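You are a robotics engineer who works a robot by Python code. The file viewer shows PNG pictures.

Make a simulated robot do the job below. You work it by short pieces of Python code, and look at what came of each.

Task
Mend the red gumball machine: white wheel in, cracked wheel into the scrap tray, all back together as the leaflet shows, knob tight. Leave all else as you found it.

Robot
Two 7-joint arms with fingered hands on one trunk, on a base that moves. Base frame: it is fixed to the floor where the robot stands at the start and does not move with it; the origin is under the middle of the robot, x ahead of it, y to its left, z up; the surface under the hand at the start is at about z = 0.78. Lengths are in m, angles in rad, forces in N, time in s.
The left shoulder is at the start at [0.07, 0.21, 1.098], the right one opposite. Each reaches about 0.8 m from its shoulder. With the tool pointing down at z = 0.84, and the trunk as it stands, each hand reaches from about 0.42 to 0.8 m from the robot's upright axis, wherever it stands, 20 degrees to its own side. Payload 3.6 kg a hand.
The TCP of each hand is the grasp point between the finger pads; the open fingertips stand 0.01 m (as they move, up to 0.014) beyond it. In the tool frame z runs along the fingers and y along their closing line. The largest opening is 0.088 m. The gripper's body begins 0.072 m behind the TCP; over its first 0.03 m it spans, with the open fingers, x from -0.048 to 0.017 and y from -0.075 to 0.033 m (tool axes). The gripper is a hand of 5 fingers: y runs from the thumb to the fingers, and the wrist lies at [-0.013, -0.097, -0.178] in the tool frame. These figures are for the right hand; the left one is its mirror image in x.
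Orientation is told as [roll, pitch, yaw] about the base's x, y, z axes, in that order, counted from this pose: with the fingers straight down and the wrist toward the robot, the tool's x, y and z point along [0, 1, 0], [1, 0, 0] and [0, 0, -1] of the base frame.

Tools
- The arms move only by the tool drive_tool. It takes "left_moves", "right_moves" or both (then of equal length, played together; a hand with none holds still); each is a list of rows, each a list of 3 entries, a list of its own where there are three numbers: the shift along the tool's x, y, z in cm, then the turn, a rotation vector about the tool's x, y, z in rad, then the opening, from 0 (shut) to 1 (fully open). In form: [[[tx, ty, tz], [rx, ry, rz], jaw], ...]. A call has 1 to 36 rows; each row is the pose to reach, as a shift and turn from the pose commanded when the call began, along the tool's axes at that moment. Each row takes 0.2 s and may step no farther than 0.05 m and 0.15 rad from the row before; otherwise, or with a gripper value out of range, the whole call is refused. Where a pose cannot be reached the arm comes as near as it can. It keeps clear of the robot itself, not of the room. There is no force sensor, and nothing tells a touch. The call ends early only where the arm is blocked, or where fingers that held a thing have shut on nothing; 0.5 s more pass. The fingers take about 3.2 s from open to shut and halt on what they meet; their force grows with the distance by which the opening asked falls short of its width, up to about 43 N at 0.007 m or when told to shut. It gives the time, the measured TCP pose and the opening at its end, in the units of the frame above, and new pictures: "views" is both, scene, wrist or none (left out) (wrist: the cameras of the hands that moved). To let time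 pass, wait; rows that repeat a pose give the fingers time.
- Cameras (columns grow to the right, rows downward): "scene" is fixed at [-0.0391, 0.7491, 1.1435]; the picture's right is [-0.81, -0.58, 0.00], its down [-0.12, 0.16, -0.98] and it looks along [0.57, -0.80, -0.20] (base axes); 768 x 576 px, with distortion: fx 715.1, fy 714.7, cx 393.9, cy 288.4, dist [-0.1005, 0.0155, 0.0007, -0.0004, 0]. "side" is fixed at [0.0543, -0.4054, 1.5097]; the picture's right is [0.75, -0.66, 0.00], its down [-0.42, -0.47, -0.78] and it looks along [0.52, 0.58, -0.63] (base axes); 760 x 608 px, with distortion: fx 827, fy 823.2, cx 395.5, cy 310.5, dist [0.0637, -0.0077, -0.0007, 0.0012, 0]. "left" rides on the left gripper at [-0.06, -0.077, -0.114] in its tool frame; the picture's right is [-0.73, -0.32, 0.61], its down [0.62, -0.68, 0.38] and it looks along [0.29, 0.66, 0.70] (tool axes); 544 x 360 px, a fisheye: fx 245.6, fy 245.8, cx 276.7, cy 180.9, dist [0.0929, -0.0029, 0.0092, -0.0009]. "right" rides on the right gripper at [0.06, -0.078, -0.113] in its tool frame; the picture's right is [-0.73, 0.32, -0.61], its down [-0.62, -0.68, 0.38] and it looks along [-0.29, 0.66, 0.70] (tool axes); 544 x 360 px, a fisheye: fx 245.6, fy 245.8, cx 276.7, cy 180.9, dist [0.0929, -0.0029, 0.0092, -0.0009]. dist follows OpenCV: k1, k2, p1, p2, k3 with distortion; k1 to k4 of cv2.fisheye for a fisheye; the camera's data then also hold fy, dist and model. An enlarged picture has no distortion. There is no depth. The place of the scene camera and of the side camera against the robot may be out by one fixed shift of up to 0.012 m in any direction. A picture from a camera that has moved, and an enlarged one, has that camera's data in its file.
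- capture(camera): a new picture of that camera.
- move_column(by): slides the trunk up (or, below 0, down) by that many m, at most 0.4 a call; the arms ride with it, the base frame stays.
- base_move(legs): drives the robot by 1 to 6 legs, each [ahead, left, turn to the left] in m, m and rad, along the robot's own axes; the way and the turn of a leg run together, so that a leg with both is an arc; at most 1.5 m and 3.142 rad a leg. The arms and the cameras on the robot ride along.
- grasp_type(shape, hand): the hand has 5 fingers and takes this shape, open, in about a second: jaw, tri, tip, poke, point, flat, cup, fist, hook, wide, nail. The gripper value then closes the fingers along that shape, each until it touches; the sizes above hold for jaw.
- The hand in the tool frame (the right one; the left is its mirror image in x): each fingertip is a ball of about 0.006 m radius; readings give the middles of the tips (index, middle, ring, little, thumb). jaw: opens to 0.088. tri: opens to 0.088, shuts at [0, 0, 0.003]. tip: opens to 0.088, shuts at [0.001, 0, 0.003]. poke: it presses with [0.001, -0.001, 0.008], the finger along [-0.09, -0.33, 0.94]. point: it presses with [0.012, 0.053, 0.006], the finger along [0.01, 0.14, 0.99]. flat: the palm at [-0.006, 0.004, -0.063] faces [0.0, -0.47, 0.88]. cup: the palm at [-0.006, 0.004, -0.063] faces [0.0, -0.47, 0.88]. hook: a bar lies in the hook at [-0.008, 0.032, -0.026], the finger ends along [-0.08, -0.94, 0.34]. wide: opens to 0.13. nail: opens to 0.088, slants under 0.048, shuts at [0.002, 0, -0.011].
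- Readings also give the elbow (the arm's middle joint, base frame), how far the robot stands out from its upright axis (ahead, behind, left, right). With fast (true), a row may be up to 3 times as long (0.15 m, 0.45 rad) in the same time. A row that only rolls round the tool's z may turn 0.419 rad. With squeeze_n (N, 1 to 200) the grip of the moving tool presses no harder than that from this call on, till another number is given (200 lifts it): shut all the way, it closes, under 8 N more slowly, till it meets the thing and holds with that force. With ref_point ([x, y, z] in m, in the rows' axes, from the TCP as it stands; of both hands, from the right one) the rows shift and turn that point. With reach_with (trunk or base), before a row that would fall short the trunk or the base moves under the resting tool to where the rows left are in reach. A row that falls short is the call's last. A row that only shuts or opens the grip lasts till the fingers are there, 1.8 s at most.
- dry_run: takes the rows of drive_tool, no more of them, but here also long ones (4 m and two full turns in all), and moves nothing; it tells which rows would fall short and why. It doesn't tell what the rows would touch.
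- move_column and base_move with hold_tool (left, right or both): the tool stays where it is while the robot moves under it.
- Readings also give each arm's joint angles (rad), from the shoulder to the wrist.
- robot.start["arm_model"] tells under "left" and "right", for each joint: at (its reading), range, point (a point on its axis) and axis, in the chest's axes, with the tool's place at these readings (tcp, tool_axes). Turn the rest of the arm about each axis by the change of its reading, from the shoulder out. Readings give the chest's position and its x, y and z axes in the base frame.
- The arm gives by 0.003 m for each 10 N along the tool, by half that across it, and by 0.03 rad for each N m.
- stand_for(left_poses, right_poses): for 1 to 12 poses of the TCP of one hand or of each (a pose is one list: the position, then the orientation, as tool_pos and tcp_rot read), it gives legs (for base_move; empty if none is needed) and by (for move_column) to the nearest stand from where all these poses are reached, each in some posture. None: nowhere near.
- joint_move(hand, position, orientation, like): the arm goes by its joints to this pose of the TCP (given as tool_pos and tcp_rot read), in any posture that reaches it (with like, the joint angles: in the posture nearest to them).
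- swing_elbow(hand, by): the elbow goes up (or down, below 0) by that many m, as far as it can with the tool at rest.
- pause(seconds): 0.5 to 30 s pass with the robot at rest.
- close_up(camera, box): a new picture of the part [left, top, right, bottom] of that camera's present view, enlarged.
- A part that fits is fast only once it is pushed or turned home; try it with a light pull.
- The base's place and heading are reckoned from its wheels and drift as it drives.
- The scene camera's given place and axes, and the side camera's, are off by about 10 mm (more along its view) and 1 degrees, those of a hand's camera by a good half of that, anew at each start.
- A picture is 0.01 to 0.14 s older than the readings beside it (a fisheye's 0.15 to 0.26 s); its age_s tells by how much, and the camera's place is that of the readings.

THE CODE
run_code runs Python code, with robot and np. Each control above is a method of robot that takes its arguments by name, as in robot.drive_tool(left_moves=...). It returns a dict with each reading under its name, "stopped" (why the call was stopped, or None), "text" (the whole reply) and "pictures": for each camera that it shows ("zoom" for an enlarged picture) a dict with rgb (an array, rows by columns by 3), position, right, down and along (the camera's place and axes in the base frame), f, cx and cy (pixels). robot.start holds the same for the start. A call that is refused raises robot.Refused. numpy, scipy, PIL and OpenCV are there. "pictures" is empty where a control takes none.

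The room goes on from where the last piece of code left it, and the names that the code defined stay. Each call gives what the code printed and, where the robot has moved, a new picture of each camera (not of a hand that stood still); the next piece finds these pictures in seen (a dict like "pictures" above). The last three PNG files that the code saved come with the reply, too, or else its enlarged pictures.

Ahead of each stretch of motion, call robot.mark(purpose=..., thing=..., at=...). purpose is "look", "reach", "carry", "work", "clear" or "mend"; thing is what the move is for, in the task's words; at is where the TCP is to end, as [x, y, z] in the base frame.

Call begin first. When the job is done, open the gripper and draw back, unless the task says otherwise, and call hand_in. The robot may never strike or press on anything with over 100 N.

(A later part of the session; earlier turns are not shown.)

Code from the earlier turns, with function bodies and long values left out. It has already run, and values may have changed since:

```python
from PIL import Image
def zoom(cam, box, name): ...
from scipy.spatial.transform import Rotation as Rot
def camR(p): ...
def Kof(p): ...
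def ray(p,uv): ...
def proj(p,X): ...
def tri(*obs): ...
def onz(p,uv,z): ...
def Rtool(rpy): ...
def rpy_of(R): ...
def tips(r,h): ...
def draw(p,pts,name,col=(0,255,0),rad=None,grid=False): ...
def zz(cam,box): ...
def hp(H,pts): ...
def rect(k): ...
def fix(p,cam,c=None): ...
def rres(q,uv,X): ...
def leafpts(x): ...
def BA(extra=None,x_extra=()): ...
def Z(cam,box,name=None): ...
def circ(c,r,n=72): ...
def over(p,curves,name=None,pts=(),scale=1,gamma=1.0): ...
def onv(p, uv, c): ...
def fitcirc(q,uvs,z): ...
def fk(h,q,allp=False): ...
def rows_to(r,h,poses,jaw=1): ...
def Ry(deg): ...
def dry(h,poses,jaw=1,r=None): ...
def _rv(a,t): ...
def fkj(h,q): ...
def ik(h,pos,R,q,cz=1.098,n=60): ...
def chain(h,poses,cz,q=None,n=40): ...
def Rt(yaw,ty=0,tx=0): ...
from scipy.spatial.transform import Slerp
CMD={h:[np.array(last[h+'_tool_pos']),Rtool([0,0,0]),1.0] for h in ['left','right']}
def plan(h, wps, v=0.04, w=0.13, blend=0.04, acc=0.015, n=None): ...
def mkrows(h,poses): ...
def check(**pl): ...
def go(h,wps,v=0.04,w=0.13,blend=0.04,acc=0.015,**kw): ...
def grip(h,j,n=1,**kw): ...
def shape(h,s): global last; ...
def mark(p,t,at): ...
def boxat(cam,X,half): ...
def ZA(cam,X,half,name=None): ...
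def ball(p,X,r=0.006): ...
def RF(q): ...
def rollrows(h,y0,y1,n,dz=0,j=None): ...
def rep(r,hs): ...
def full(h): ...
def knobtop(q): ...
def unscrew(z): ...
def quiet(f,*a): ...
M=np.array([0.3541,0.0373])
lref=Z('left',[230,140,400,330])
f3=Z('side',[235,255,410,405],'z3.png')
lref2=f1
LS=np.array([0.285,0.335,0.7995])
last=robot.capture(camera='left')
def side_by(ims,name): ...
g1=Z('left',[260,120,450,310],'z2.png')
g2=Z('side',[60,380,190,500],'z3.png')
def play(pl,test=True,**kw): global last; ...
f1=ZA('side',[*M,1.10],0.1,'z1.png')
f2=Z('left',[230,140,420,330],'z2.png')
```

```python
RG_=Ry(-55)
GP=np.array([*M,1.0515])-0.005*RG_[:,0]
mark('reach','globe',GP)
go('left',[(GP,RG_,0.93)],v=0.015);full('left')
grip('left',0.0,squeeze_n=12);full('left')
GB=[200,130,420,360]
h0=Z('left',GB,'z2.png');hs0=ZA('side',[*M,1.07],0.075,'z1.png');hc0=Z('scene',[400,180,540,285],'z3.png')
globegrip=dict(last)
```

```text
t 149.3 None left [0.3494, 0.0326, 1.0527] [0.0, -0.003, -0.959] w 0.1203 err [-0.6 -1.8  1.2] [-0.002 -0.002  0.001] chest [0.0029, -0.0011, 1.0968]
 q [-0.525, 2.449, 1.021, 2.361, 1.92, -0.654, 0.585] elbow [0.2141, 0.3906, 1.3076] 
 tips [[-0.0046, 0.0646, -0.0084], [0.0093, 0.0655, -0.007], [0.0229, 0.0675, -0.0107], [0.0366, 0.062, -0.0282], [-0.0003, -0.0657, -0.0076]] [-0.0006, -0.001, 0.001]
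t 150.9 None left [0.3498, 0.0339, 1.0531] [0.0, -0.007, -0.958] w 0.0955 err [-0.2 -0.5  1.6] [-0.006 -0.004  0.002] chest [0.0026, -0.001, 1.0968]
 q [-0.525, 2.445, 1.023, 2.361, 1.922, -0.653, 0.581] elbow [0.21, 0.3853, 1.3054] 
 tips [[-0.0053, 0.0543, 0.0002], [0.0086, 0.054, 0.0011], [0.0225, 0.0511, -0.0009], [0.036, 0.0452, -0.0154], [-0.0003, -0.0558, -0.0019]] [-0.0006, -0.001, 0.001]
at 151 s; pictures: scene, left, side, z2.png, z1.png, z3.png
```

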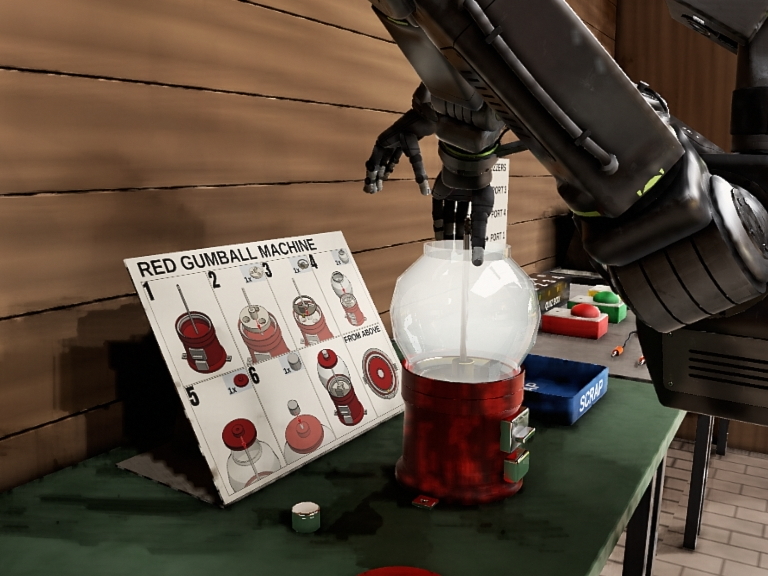

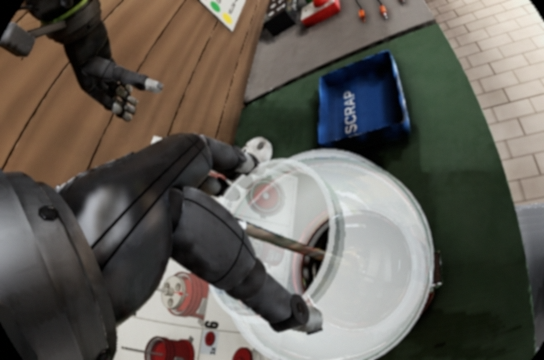

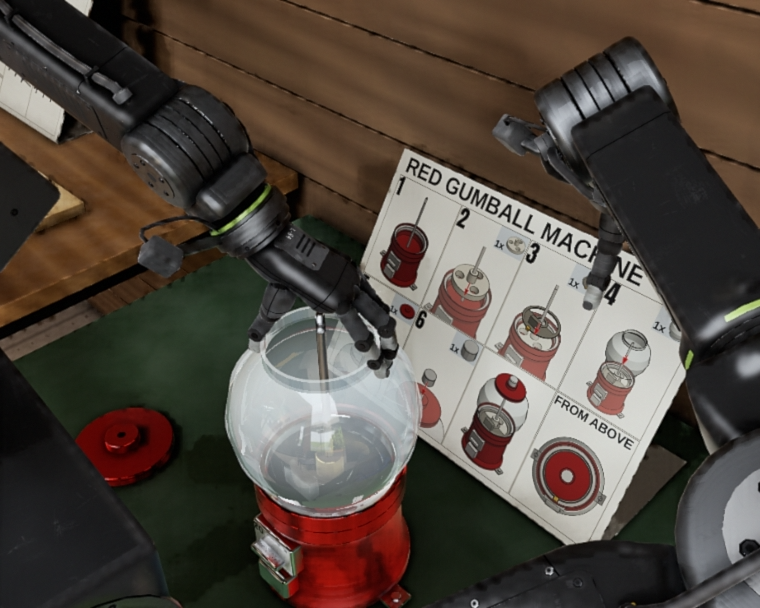

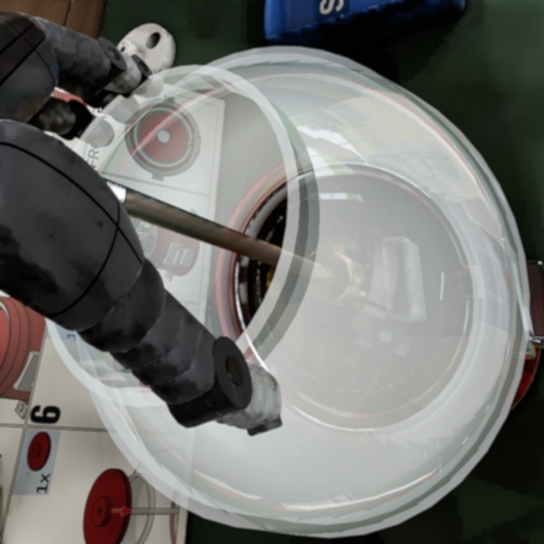

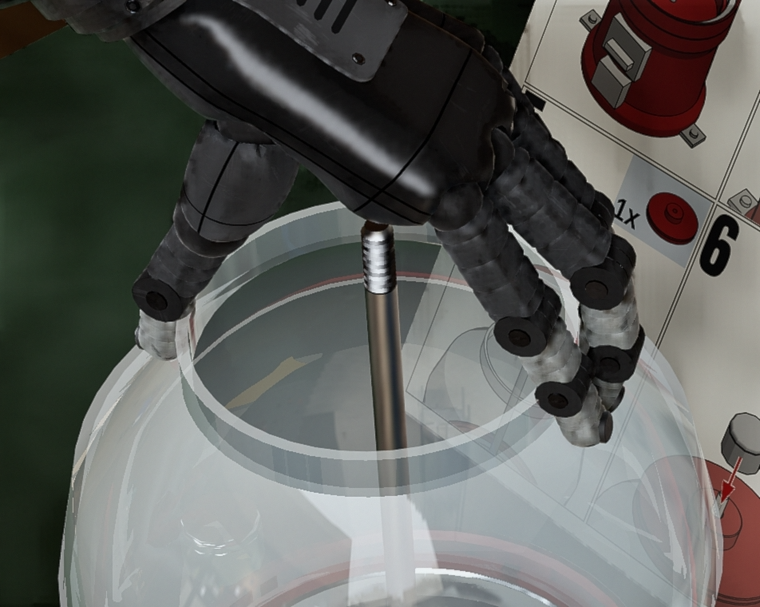

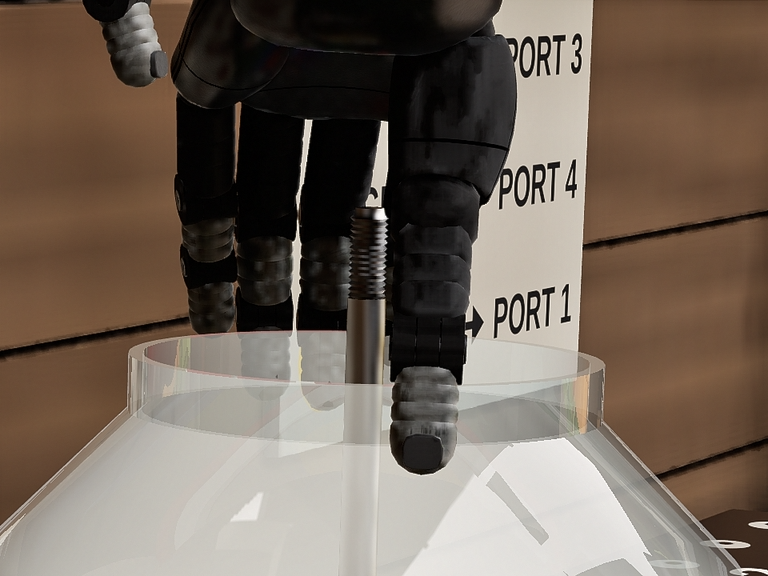

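```python
GS=np.array([0.45,0.41,0.93])
mark('carry','globe',GS)
GP2=GP+[-0.0003,0.0007,0]
go('left',[(GP2+[0,0,0.022],None,None)],v=0.005);full('left')
h1=Z('left',GB);hs1=ZA('side',[*M,1.07],0.075,'z1.png');hc1=Z('scene',[380,190,560,400],'z3.png')
side_by([h0['rgb'],h1['rgb']],'z2.png')
```

```text
t 152.4 None left [0.3473, 0.0347, 1.073] [0.001, -0.003, -0.958] w 0.092 err [-2.4 -0.4 -0.5] [-0.002 -0.003  0.002] chest [0.003, -0.001, 1.0968]
 q [-0.51, 2.429, 1.07, 2.325, 2.012, -0.716, 0.52] elbow [0.2038, 0.3922, 1.3059] 
 tips [[-0.0057, 0.0528, 0.0], [0.0091, 0.0512, 0.0012], [0.0224, 0.0493, -0.0001], [0.036, 0.0452, -0.0154], [0.0, -0.0546, -0.0016]] [-0.0006, -0.001, 0.001]
at 152 s; pictures: scene, left, side, z1.png, z3.png, z2.png
```

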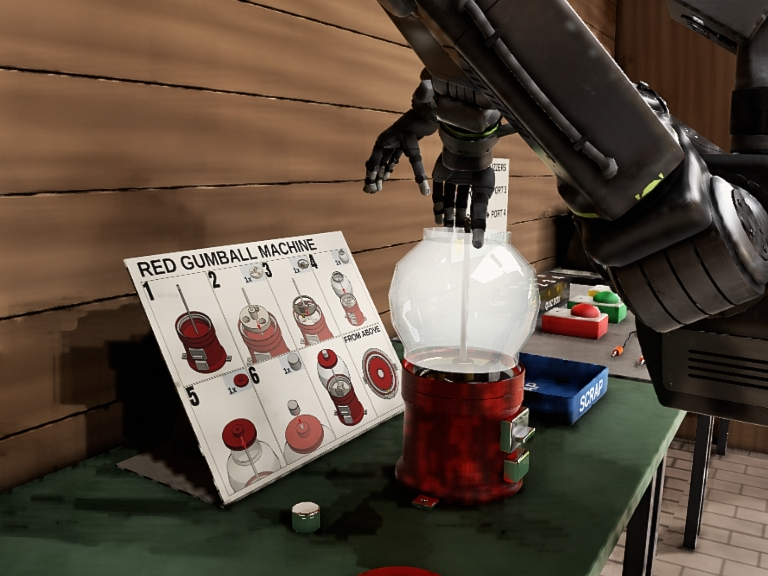

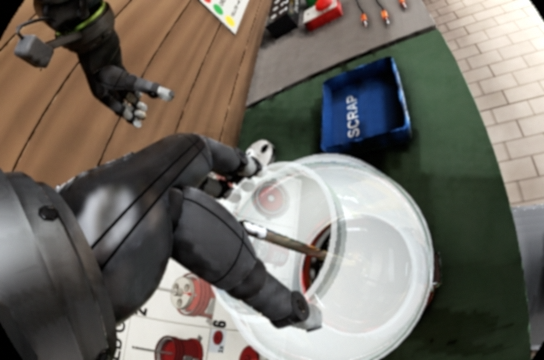

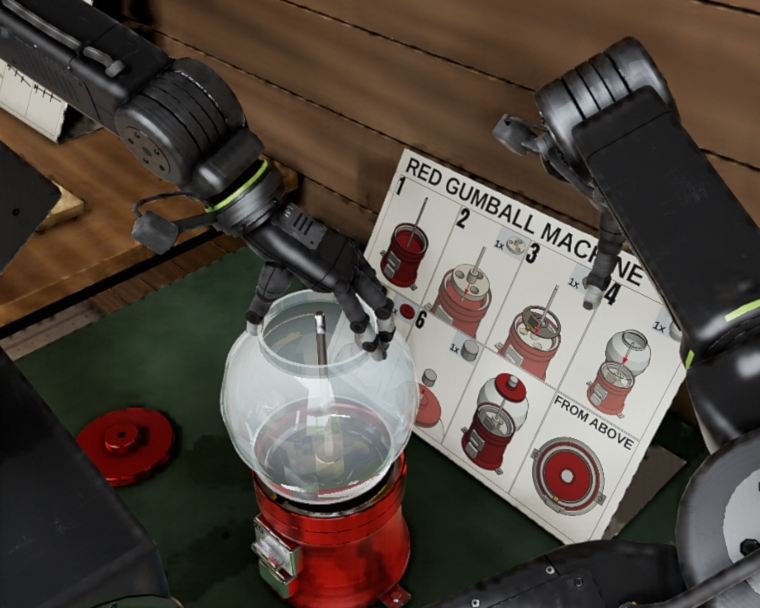

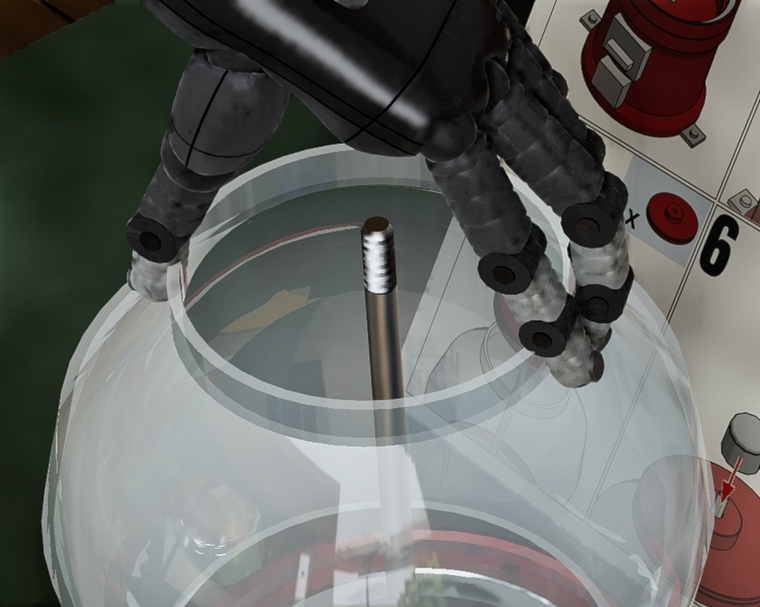

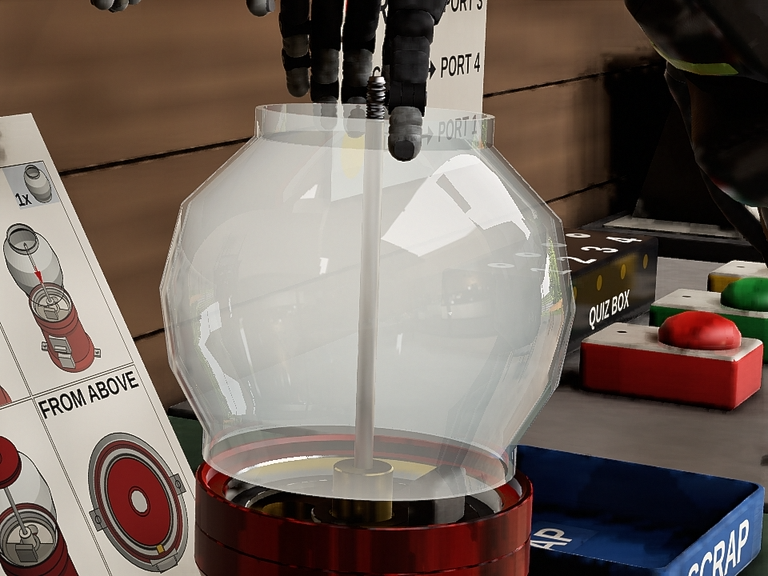

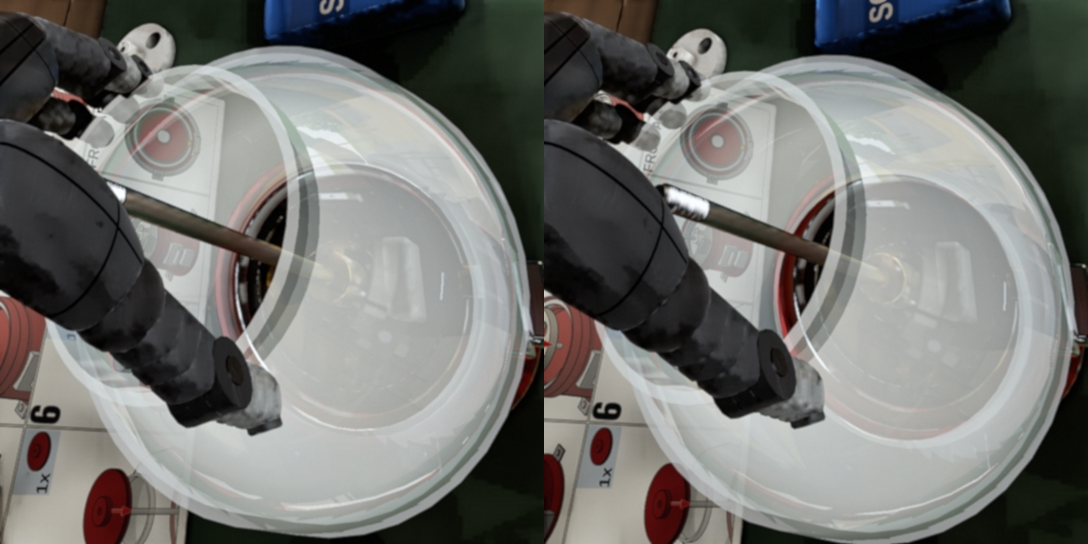

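```python
NB=[410,195,530,275]
hc1b=Z('scene',NB)
r=robot.pause(seconds=1.0);last=r;rep(r,['left']);full('left')
hc2=Z('scene',NB);h2=Z('left',GB)
Image.fromarray(hc1b['rgb']).save('z1.png');Image.fromarray(hc2['rgb']).save('z2.png')
side_by([h1['rgb'],h2['rgb']],'z3.png')
```

```text
t 153.4 None left [0.3475, 0.0346, 1.0729] [0.001, -0.003, -0.958] w 0.0936 err [-2.2 -0.5 -0.6] [-0.002 -0.003  0.002] chest [0.0031, -0.0011, 1.0968]
 q [-0.51, 2.429, 1.07, 2.325, 2.012, -0.716, 0.52] elbow [0.2038, 0.3922, 1.3059] 
 tips [[-0.0051, 0.0541, 0.0007], [0.0088, 0.0517, 0.0023], [0.0224, 0.0493, -0.0001], [0.036, 0.0452, -0.0154], [0.001, -0.0538, -0.0012]] [-0.0006, -0.001, 0.001]
at 153 s; pictures: scene, side, z1.png, z2.png, z3.png
```

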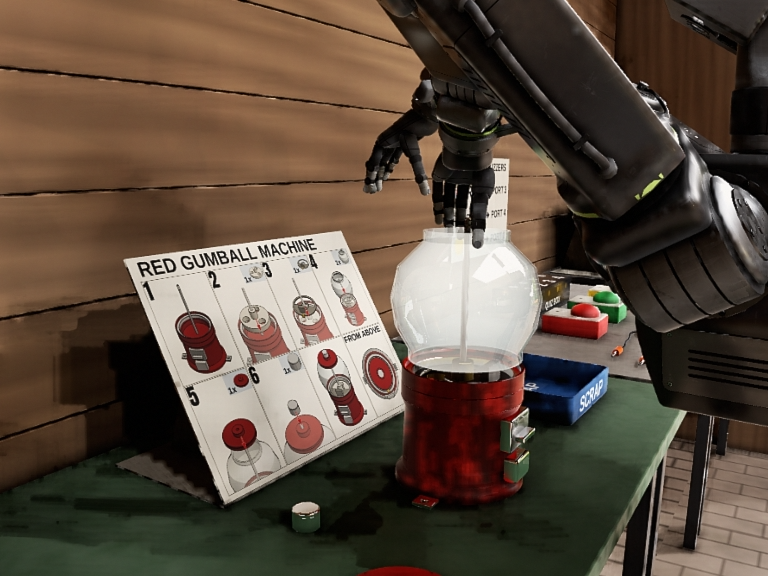

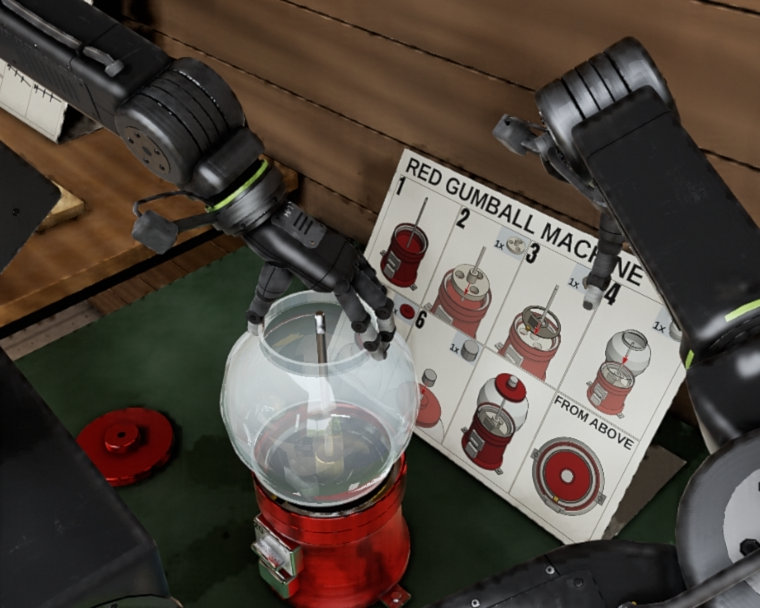

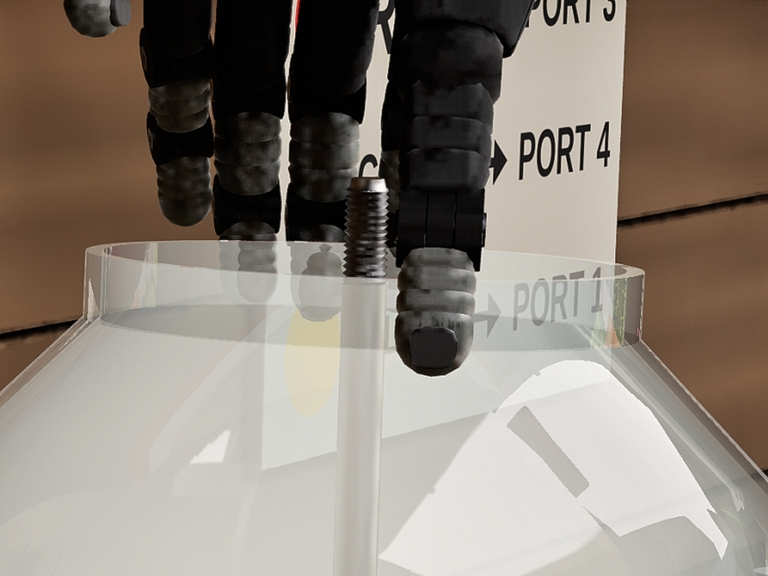

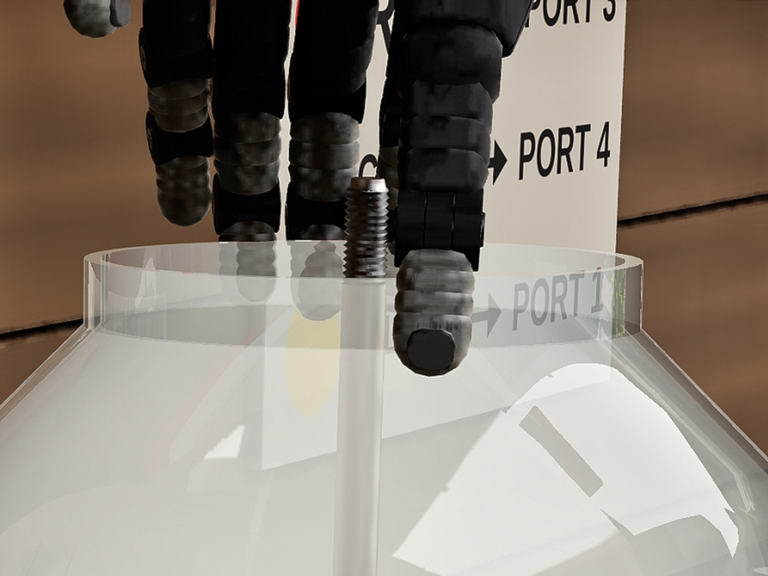

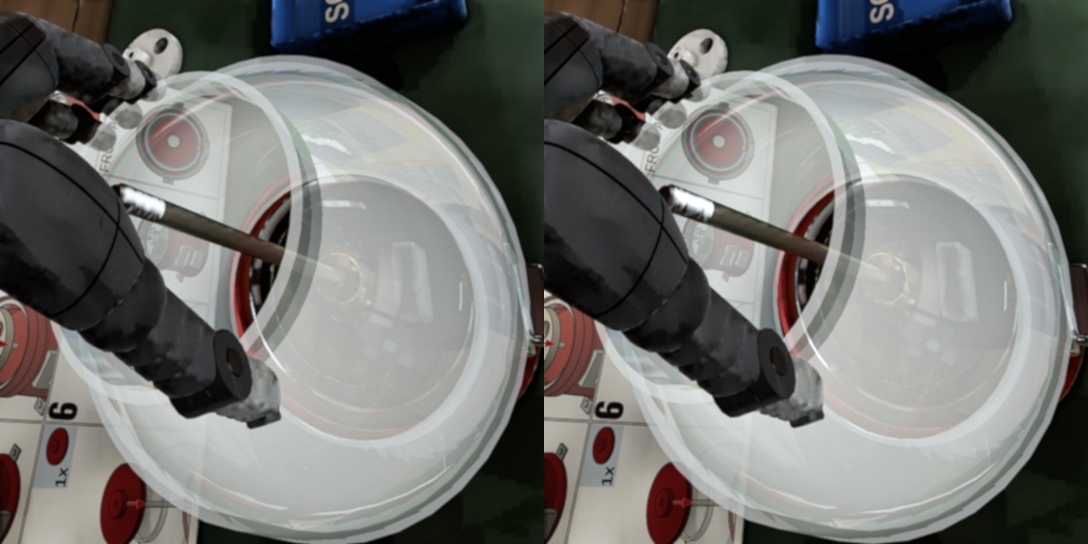

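```python
C=np.array([0.352,0.040])
for n,uv in dict(bL=(203,459),bR=(514,472),sL=(203,437),sR=(516,448),tL=(256,108),tR=(494,117)).items(): print(n,onv(hc1,uv,C))
for z in (0.93,0.932,0.934,0.936): print(z,fitcirc(hc1,[(203,459),(240,483),(300,496),(370,500),(440,498),(490,489),(514,472)],z))
print('neck top',onv(hc2,(84,258),C),onv(hc2,(643,262),C))
pl=plan('left',[(GP+[0,0,0.195],None,None,0.03),(GP+[0,0,0.22],Ry(-55),None,0.03),([0.375,0.19,1.262],Ry(-40),None,0.03),([0.43,0.36,1.12],Ry(-22),None,0.035),([0.45,0.41,1.0],Ry(-20),None,0.035),([0.45,0.41,0.945],None,None,0.03)],blend=0.06,acc=0.01)
print(len(pl),check(left=pl));print(np.array([p[0] for p in pl]))
```

```text
bL [-0.0703  0.9283]
bR [0.0635 0.9284]
sL [-0.0705  0.9382]
sR [0.0638 0.9391]
tL [-0.0506  1.0818]
tR [0.0484 1.0805]
0.93 (array([0.3604, 0.0321, 0.069 ]), np.float64(0.00168946412729519))
0.932 (array([0.3569, 0.0384, 0.0684]), np.float64(0.0016746848396917008))
0.934 (array([0.3533, 0.0447, 0.0678]), np.float64(0.001659905552318125))
0.936 (array([0.3497, 0.051 , 0.0672]), np.float64(0.0016451262649457565))
neck top [-0.051   1.0806] [0.0484 1.0823]
27 True
[[0.3497 0.0351 1.0807]
 [0.3497 0.035  1.0973]
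 [0.3498 0.0349 1.1231]
 [0.3498 0.0348 1.1522]
 [0.3499 0.0347 1.1812]
 [0.3499 0.0346 1.2102]
 [0.35   0.0345 1.2392]
 [0.3504 0.037  1.2676]
 [0.3549 0.0648 1.2696]
 [0.3595 0.0934 1.2679]
 [0.3641 0.122  1.2662]
 [0.3689 0.1504 1.2634]
 [0.3744 0.1781 1.2566]
 [0.381  0.2059 1.2444]
 [0.389  0.2331 1.226 ]
 [0.3971 0.2583 1.2049]
 [0.4053 0.2836 1.1839]
 [0.4134 0.3088 1.1628]
 [0.4214 0.3332 1.1408]
 [0.4287 0.3546 1.1156]
 [0.4351 0.3723 1.0875]
 [0.4405 0.3862 1.0571]
 [0.4456 0.3991 1.0262]
 [0.4492 0.408  0.9958]
 [0.45   0.41   0.9698]
 [0.45   0.41   0.9527]
 [0.45   0.41   0.945 ]]
at 153 s; pictures: scene, side
```

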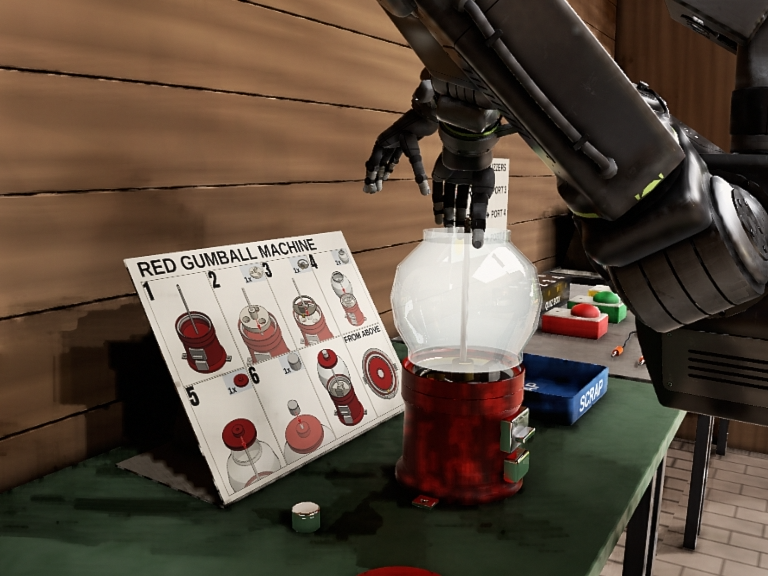

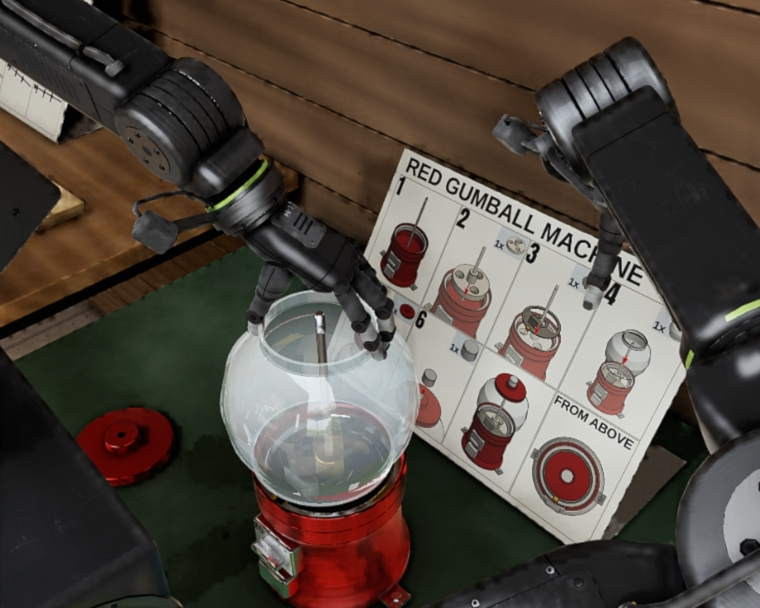

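```python
import inspect
def plan(h,wps,v=0.04,w=0.13,blend=0.04,acc=0.015,n=None):
    P=[CMD[h][0]];Rs=[CMD[h][1]];Jw=[CMD[h][2]];V=[]
    for x in wps:
        P.append(P[-1] if x[0] is None else np.array(x[0],float));Rs.append(Rs[-1] if x[1] is None else x[1]);Jw.append(Jw[-1] if x[2] is None else x[2]);V.append(x[3] if len(x)>3 else v)
    P=np.array(P);m=len(V);L=np.linalg.norm(np.diff(P,axis=0),axis=1)
    u=np.linspace(0,m,400*m+1);X=np.array([np.interp(u,range(m+1),P[:,i]) for i in range(3)]).T;vc=np.full(len(u),1.0)
    for i in range(1,m):
        bl=blend[i-1] if hasattr(blend,'__len__') else blend
        b=min(bl,0.5*L[i-1],0.5*L[i])
        if b<1e-4: continue
        ua,ub=i-b/L[i-1],i+b/L[i];A=P[i]+(P[i-1]-P[i])*b/L[i-1];B=P[i]+(P[i+1]-P[i])*b/L[i]
        k=(u>ua)&(u<ub);t=np.interp(u[k],[ua,i,ub],[0,.5,1])[:,None];X[k]=(1-t)**2*A+2*t*(1-t)*P[i]+t**2*B
        d1=2*(1-t)*(P[i]-A)+2*t*(B-P[i]);d2=2*(A-2*P[i]+B);kap=np.linalg.norm(np.cross(d1,d2),axis=1)/(np.linalg.norm(d1,axis=1)**3+1e-12);vc[k]=np.maximum(np.sqrt(acc/(kap+1e-9)),acc/2)
    sl=Slerp(range(m+1),Rot.from_matrix(Rs));RR=sl(u);J=np.interp(u,range(m+1),Jw)
    dl=np.linalg.norm(np.diff(X,axis=0),axis=1);da=(RR[:-1].inv()*RR[1:]).magnitude();dj=np.abs(np.diff(J))
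    vv=np.minimum(np.array(V)[np.minimum(u[:-1].astype(int),m-1)],vc[:-1])
    ds=np.maximum.reduce([dl,da*0.15,dj*0.1])+1e-9;vm=ds/(np.maximum.reduce([dl/vv,da/w,dj/0.07])+1e-9)
    vm[0]=min(vm[0],acc/3);vm[-1]=min(vm[-1],acc/3)
    for i in range(1,len(vm)): vm[i]=min(vm[i],np.sqrt(vm[i-1]**2+2*acc*ds[i]))
    for i in range(len(vm)-2,-1,-1): vm[i]=min(vm[i],np.sqrt(vm[i+1]**2+2*acc*ds[i]))
    T=np.r_[0,np.cumsum(ds/vm)];N=n or int(np.ceil(T[-1]));tt=np.linspace(0,T[-1],N+1)[1:];uu=np.clip(np.interp(tt,T,u),0,m)
    return [(np.array([np.interp(a,u,X[:,i]) for i in range(3)]),sl(a).as_matrix(),float(np.interp(a,u,J))) for a in uu]
GS=np.array([0.45,0.41,0.9205])
pl=plan('left',[(GP+[0.002,0,0.22],Ry(-55),None,0.028),([0.375,0.20,1.262],Ry(-40),None,0.028),([0.45,0.41,1.08],Ry(-20),None,0.032),([0.45,0.41,0.937],None,None,0.03),(GS,None,None,0.005)],blend=[0.045,0.07,0.07,0.01],acc=0.008)
print(len(pl))
mark('carry','globe',GS)
play({'left':pl},squeeze_n=14);full('left')
h3=Z('left',GB);side_by([h2['rgb'],h3['rgb']],'z1.png')
f2=ZA('scene',GS-[0,0,0.06],0.11,'z2.png');f3=Z('side',[245,400,420,560],'z3.png')
```

```text
34
t 160.5 None left [0.45, 0.409, 0.9226] [0.002, -0.004, -0.349] w 0.0931 err [ 0.  -1.   2.1] [ 0.001 -0.004  0.   ] chest [0.0023, 0.0005, 1.0978]
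 q [0.426, 1.74, -0.531, 1.97, 1.702, -0.768, -0.049] elbow [0.0786, 0.5145, 1.1415] 
 tips [[-0.0053, 0.051, 0.0007], [0.0098, 0.0507, 0.0016], [0.0233, 0.0491, 0.0018], [0.036, 0.0452, -0.0154], [0.0005, -0.0552, -0.0003]] [-0.0006, -0.001, 0.001]
at 161 s; pictures: scene, left, side, z1.png, z2.png, z3.png
```

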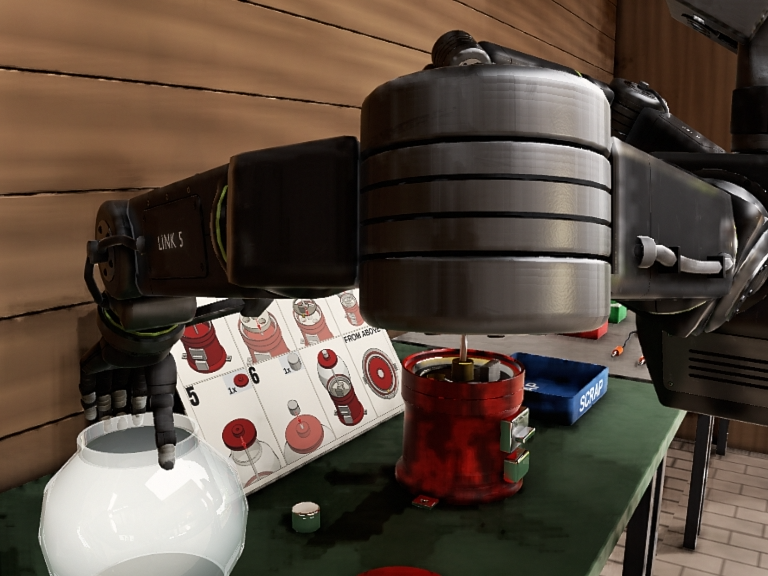

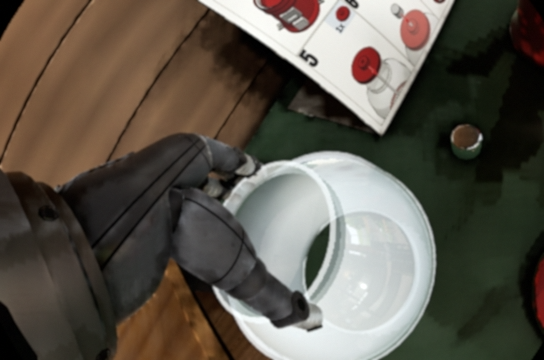

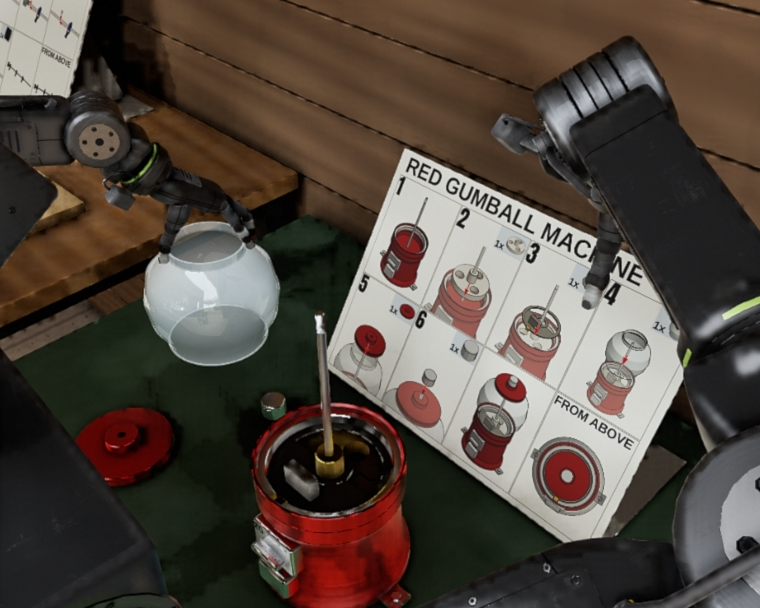

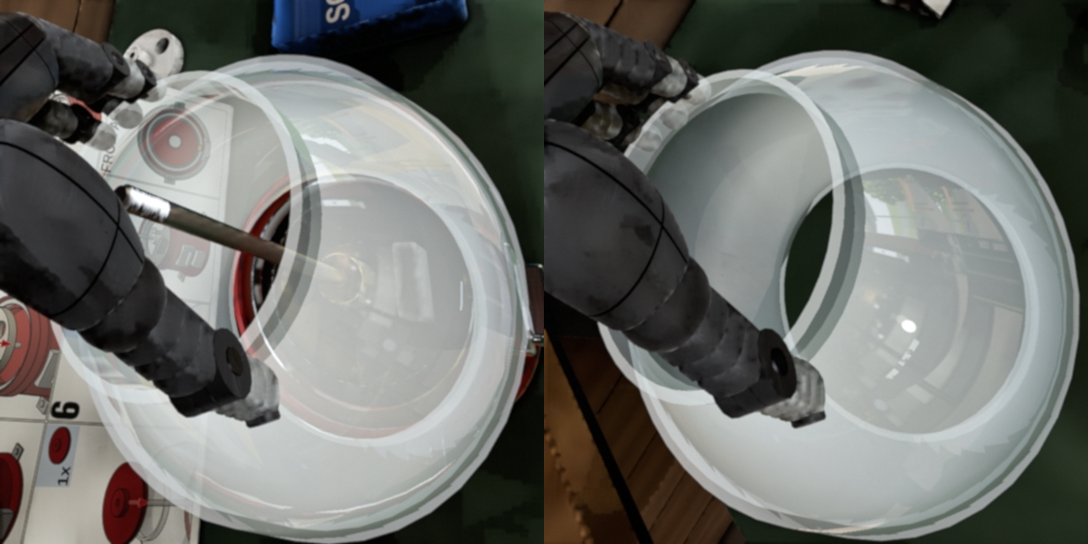

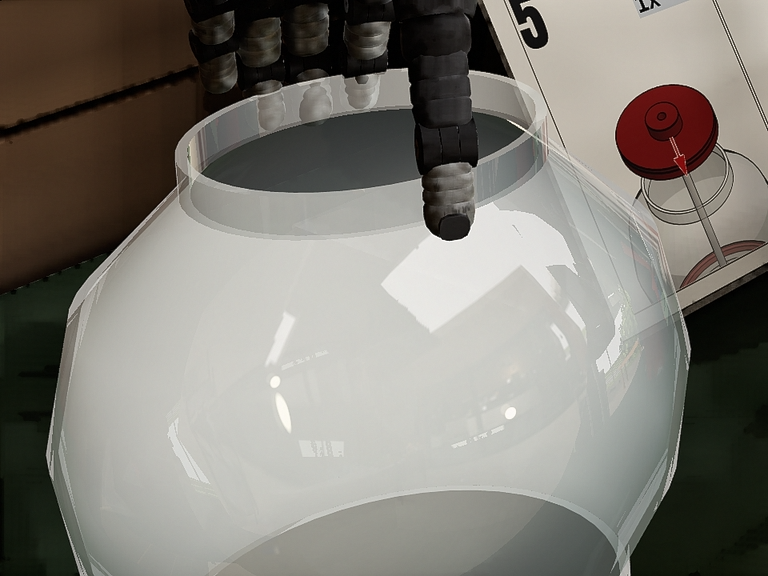

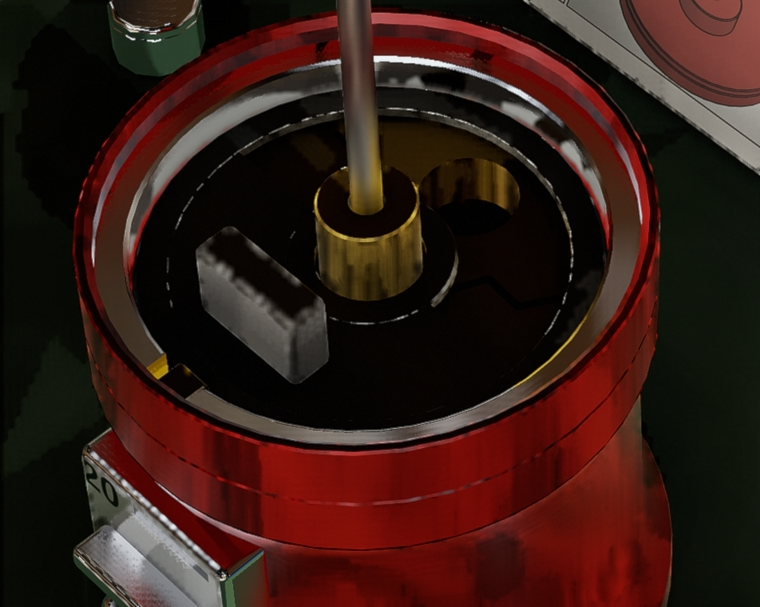

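```python
globeset=dict(last)
mark('clear','globe',GS+[0,0,0.06])
grip('left',0.93)
ring0=f3
globetab=Z('side',[135,205,295,375]);globetabL=Z('left',GB)
over(f3,[],'z1.png',gamma=0.45,scale=1.4)
ring0s=Z('scene',[395,335,535,405]);over(ring0s,[],'z2.png',gamma=0.5,scale=1.4)
fa=Z('side',[520,425,615,525],'z3.png')
```

```text
t 162.1 None left [0.4507, 0.4094, 0.9207] [0.0, -0.002, -0.349] w 0.1215 err [ 0.7 -0.6  0.2] [-0.001 -0.002  0.   ] chest [0.0029, 0.0015, 1.098]
at 162 s; pictures: scene, left, side, z1.png, z2.png, z3.png
```

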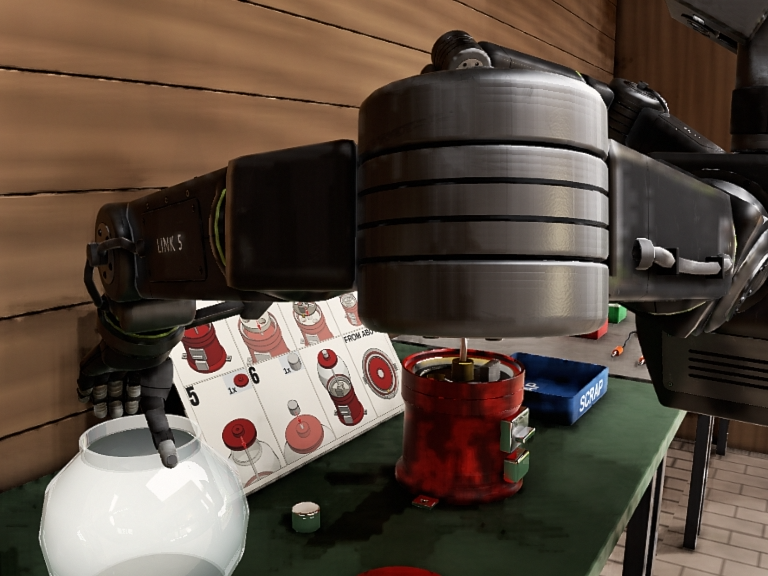

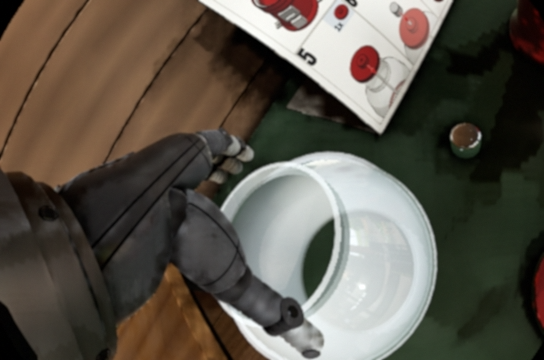

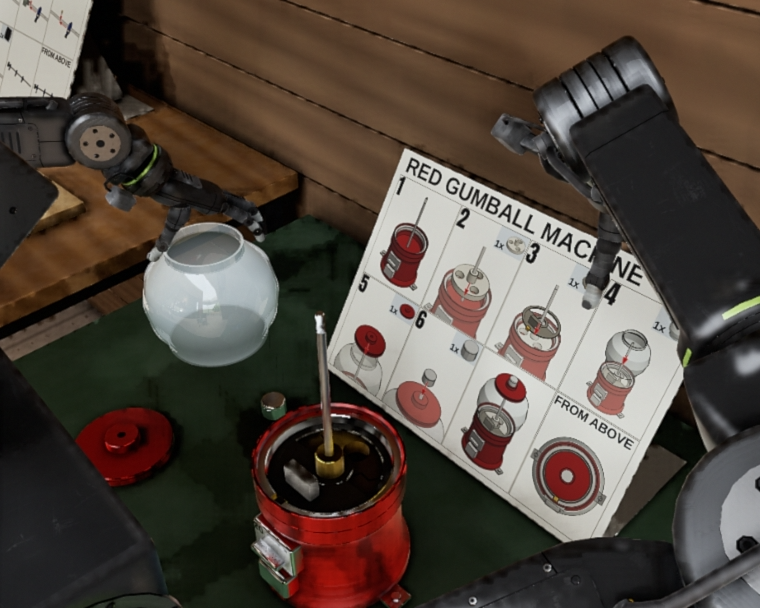

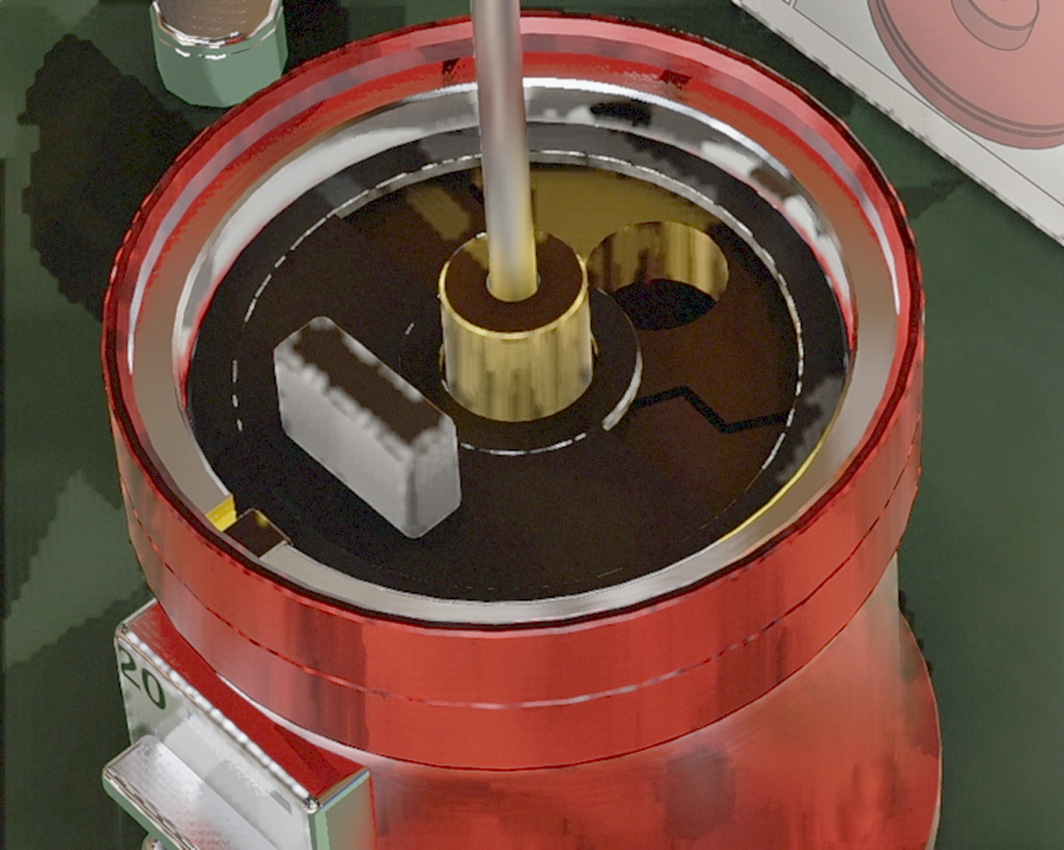

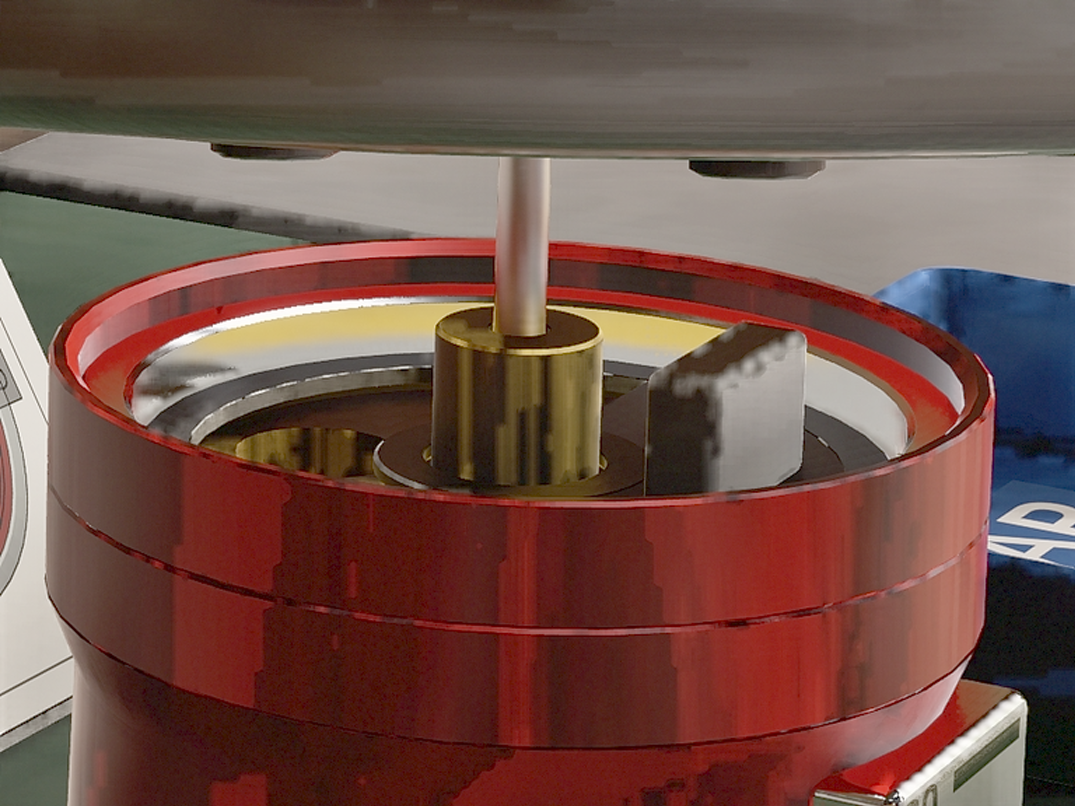

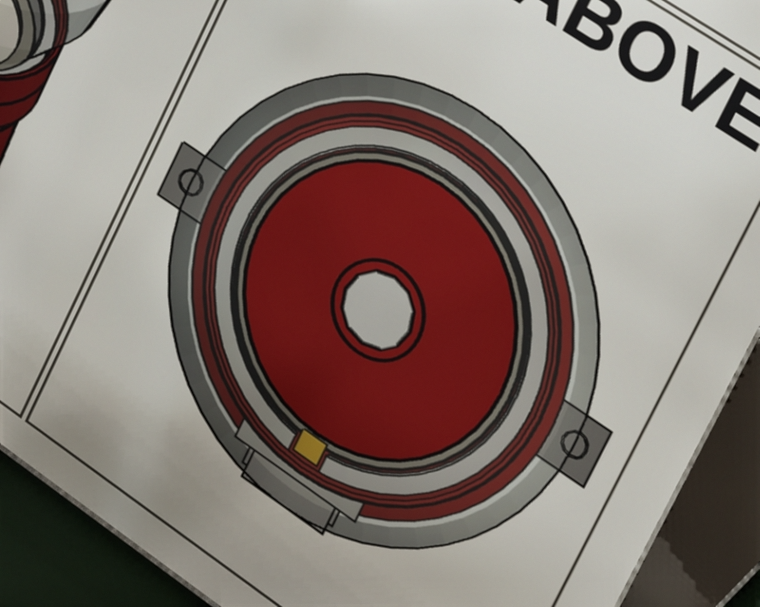

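```python
def U(uv,s=1.4): return ((uv[0]+.5)/s-.5,(uv[1]+.5)/s-.5)
FC=[]
for a,b in [((325,317),(649,378)),((274,350),(720,386)),((408,455),(806,331)),((458,420),(742,322))]:
    X=tri((ring0,U(a)),(ring0s,U(b)));FC.append(X[0]);print(X)
FC=np.array(FC);print('fin centre',FC.mean(0),'dir',np.degrees(np.arctan2(*((FC[0]+FC[1]-FC[2]-FC[3])[[0,1]]*[-1,1]))),'radial',np.degrees(np.arctan2(*(M-FC.mean(0)[:2])[::-1])))
print('hub top',tri((ring0,U((513,283))),(ring0s,U((519,330)))))
print('fin foot',onv(ring0,U((415,537)),FC[2]))
for z in (0.904,0.906,0.908): print(z,'eye outer',fitcirc(ring0,[U(p) for p in [(639,360),(612,425),(520,453),(450,437),(408,330)]],z),'rim inner',fitcirc(ring0,[U(p) for p in [(235,380),(290,245),(470,155),(700,198),(800,360),(765,467)]],z))
for z in (0.913,0.915,0.917): print(z,'seat inner',fitcirc(ring0,[U(p) for p in [(176,380),(230,490),(330,570),(500,602),(700,553),(820,450),(855,330),(520,88)]],z))
for z in (0.921,0.923,0.925): print(z,'rim outer',fitcirc(ring0,[U(p) for p in [(103,350),(190,530),(500,632),(800,520),(924,310),(800,100),(520,12),(250,90)]],z),fitcirc(ring0s,[U(p) for p in [(50,355),(200,465),(550,507),(900,472),(994,390),(800,277),(450,237),(150,277)]],z))
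print('key',[onz(ring0,U(p),0.914) for p in [(256,510),(291,541),(226,530),(260,557)]],'notch',[onz(ring0,U(p),0.915) for p in [(230,493),(292,546)]])
```

```text
(array([0.3242, 0.0513, 0.9279]), [0.0001, 0.0001])
(array([0.3128, 0.0505, 0.9285]), [0.0001, 0.0001])
(array([0.3161, 0.0164, 0.9288]), [0.0001, 0.0001])
(array([0.327 , 0.0169, 0.9286]), [0.0003, 0.0003])
fin centre [0.32   0.0337 0.9285] dir 5.036620287735167 radial 5.9493061298341345
hub top (array([0.3546, 0.0368, 0.9266]), [0.0002, 0.0002])
fin foot [0.     0.9072]
0.904 eye outer (array([0.3561, 0.0379, 0.0218]), np.float64(0.0009361242250077381)) rim inner (array([0.3555, 0.0384, 0.0511]), np.float64(0.00048229742165453726))
0.906 eye outer (array([0.3551, 0.0365, 0.0217]), np.float64(0.0009330773202981743)) rim inner (array([0.3545, 0.037 , 0.0509]), np.float64(0.0004807276358001003))
0.908 eye outer (array([0.3541, 0.0351, 0.0217]), np.float64(0.0009300304155262056)) rim inner (array([0.3535, 0.0356, 0.0507]), np.float64(0.00047915785006790584))
0.913 seat inner (array([0.3553, 0.0373, 0.0603]), np.float64(0.0006740096041674346))
0.915 seat inner (array([0.3542, 0.0359, 0.0601]), np.float64(0.0006717832230549448))
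0.917 seat inner (array([0.3532, 0.0345, 0.0599]), np.float64(0.0006695568420143974))
0.921 rim outer (array([0.3545, 0.0381, 0.0722]), np.float64(0.0015877195095468921)) (array([0.3557, 0.0354, 0.0736]), np.float64(0.001829421694445152))
0.923 rim outer (array([0.3535, 0.0366, 0.0719]), np.float64(0.0015824047494474441)) (array([0.3523, 0.0415, 0.073 ]), np.float64(0.001814024201652345))
0.925 rim outer (array([0.3524, 0.0352, 0.0717]), np.float64(0.0015770899891385248)) (array([0.3489, 0.0475, 0.0724]), np.float64(0.0017986267088936636))
key [array([0.2961, 0.0343, 0.914 ]), array([0.2967, 0.025 , 0.914 ]), array([0.2897, 0.0342, 0.914 ]), array([0.2908, 0.0257, 0.914 ])] notch [array([0.2944, 0.0395, 0.915 ]), array([0.2958, 0.0233, 0.915 ])]
at 162 s; pictures: none, as the robot has not moved
```

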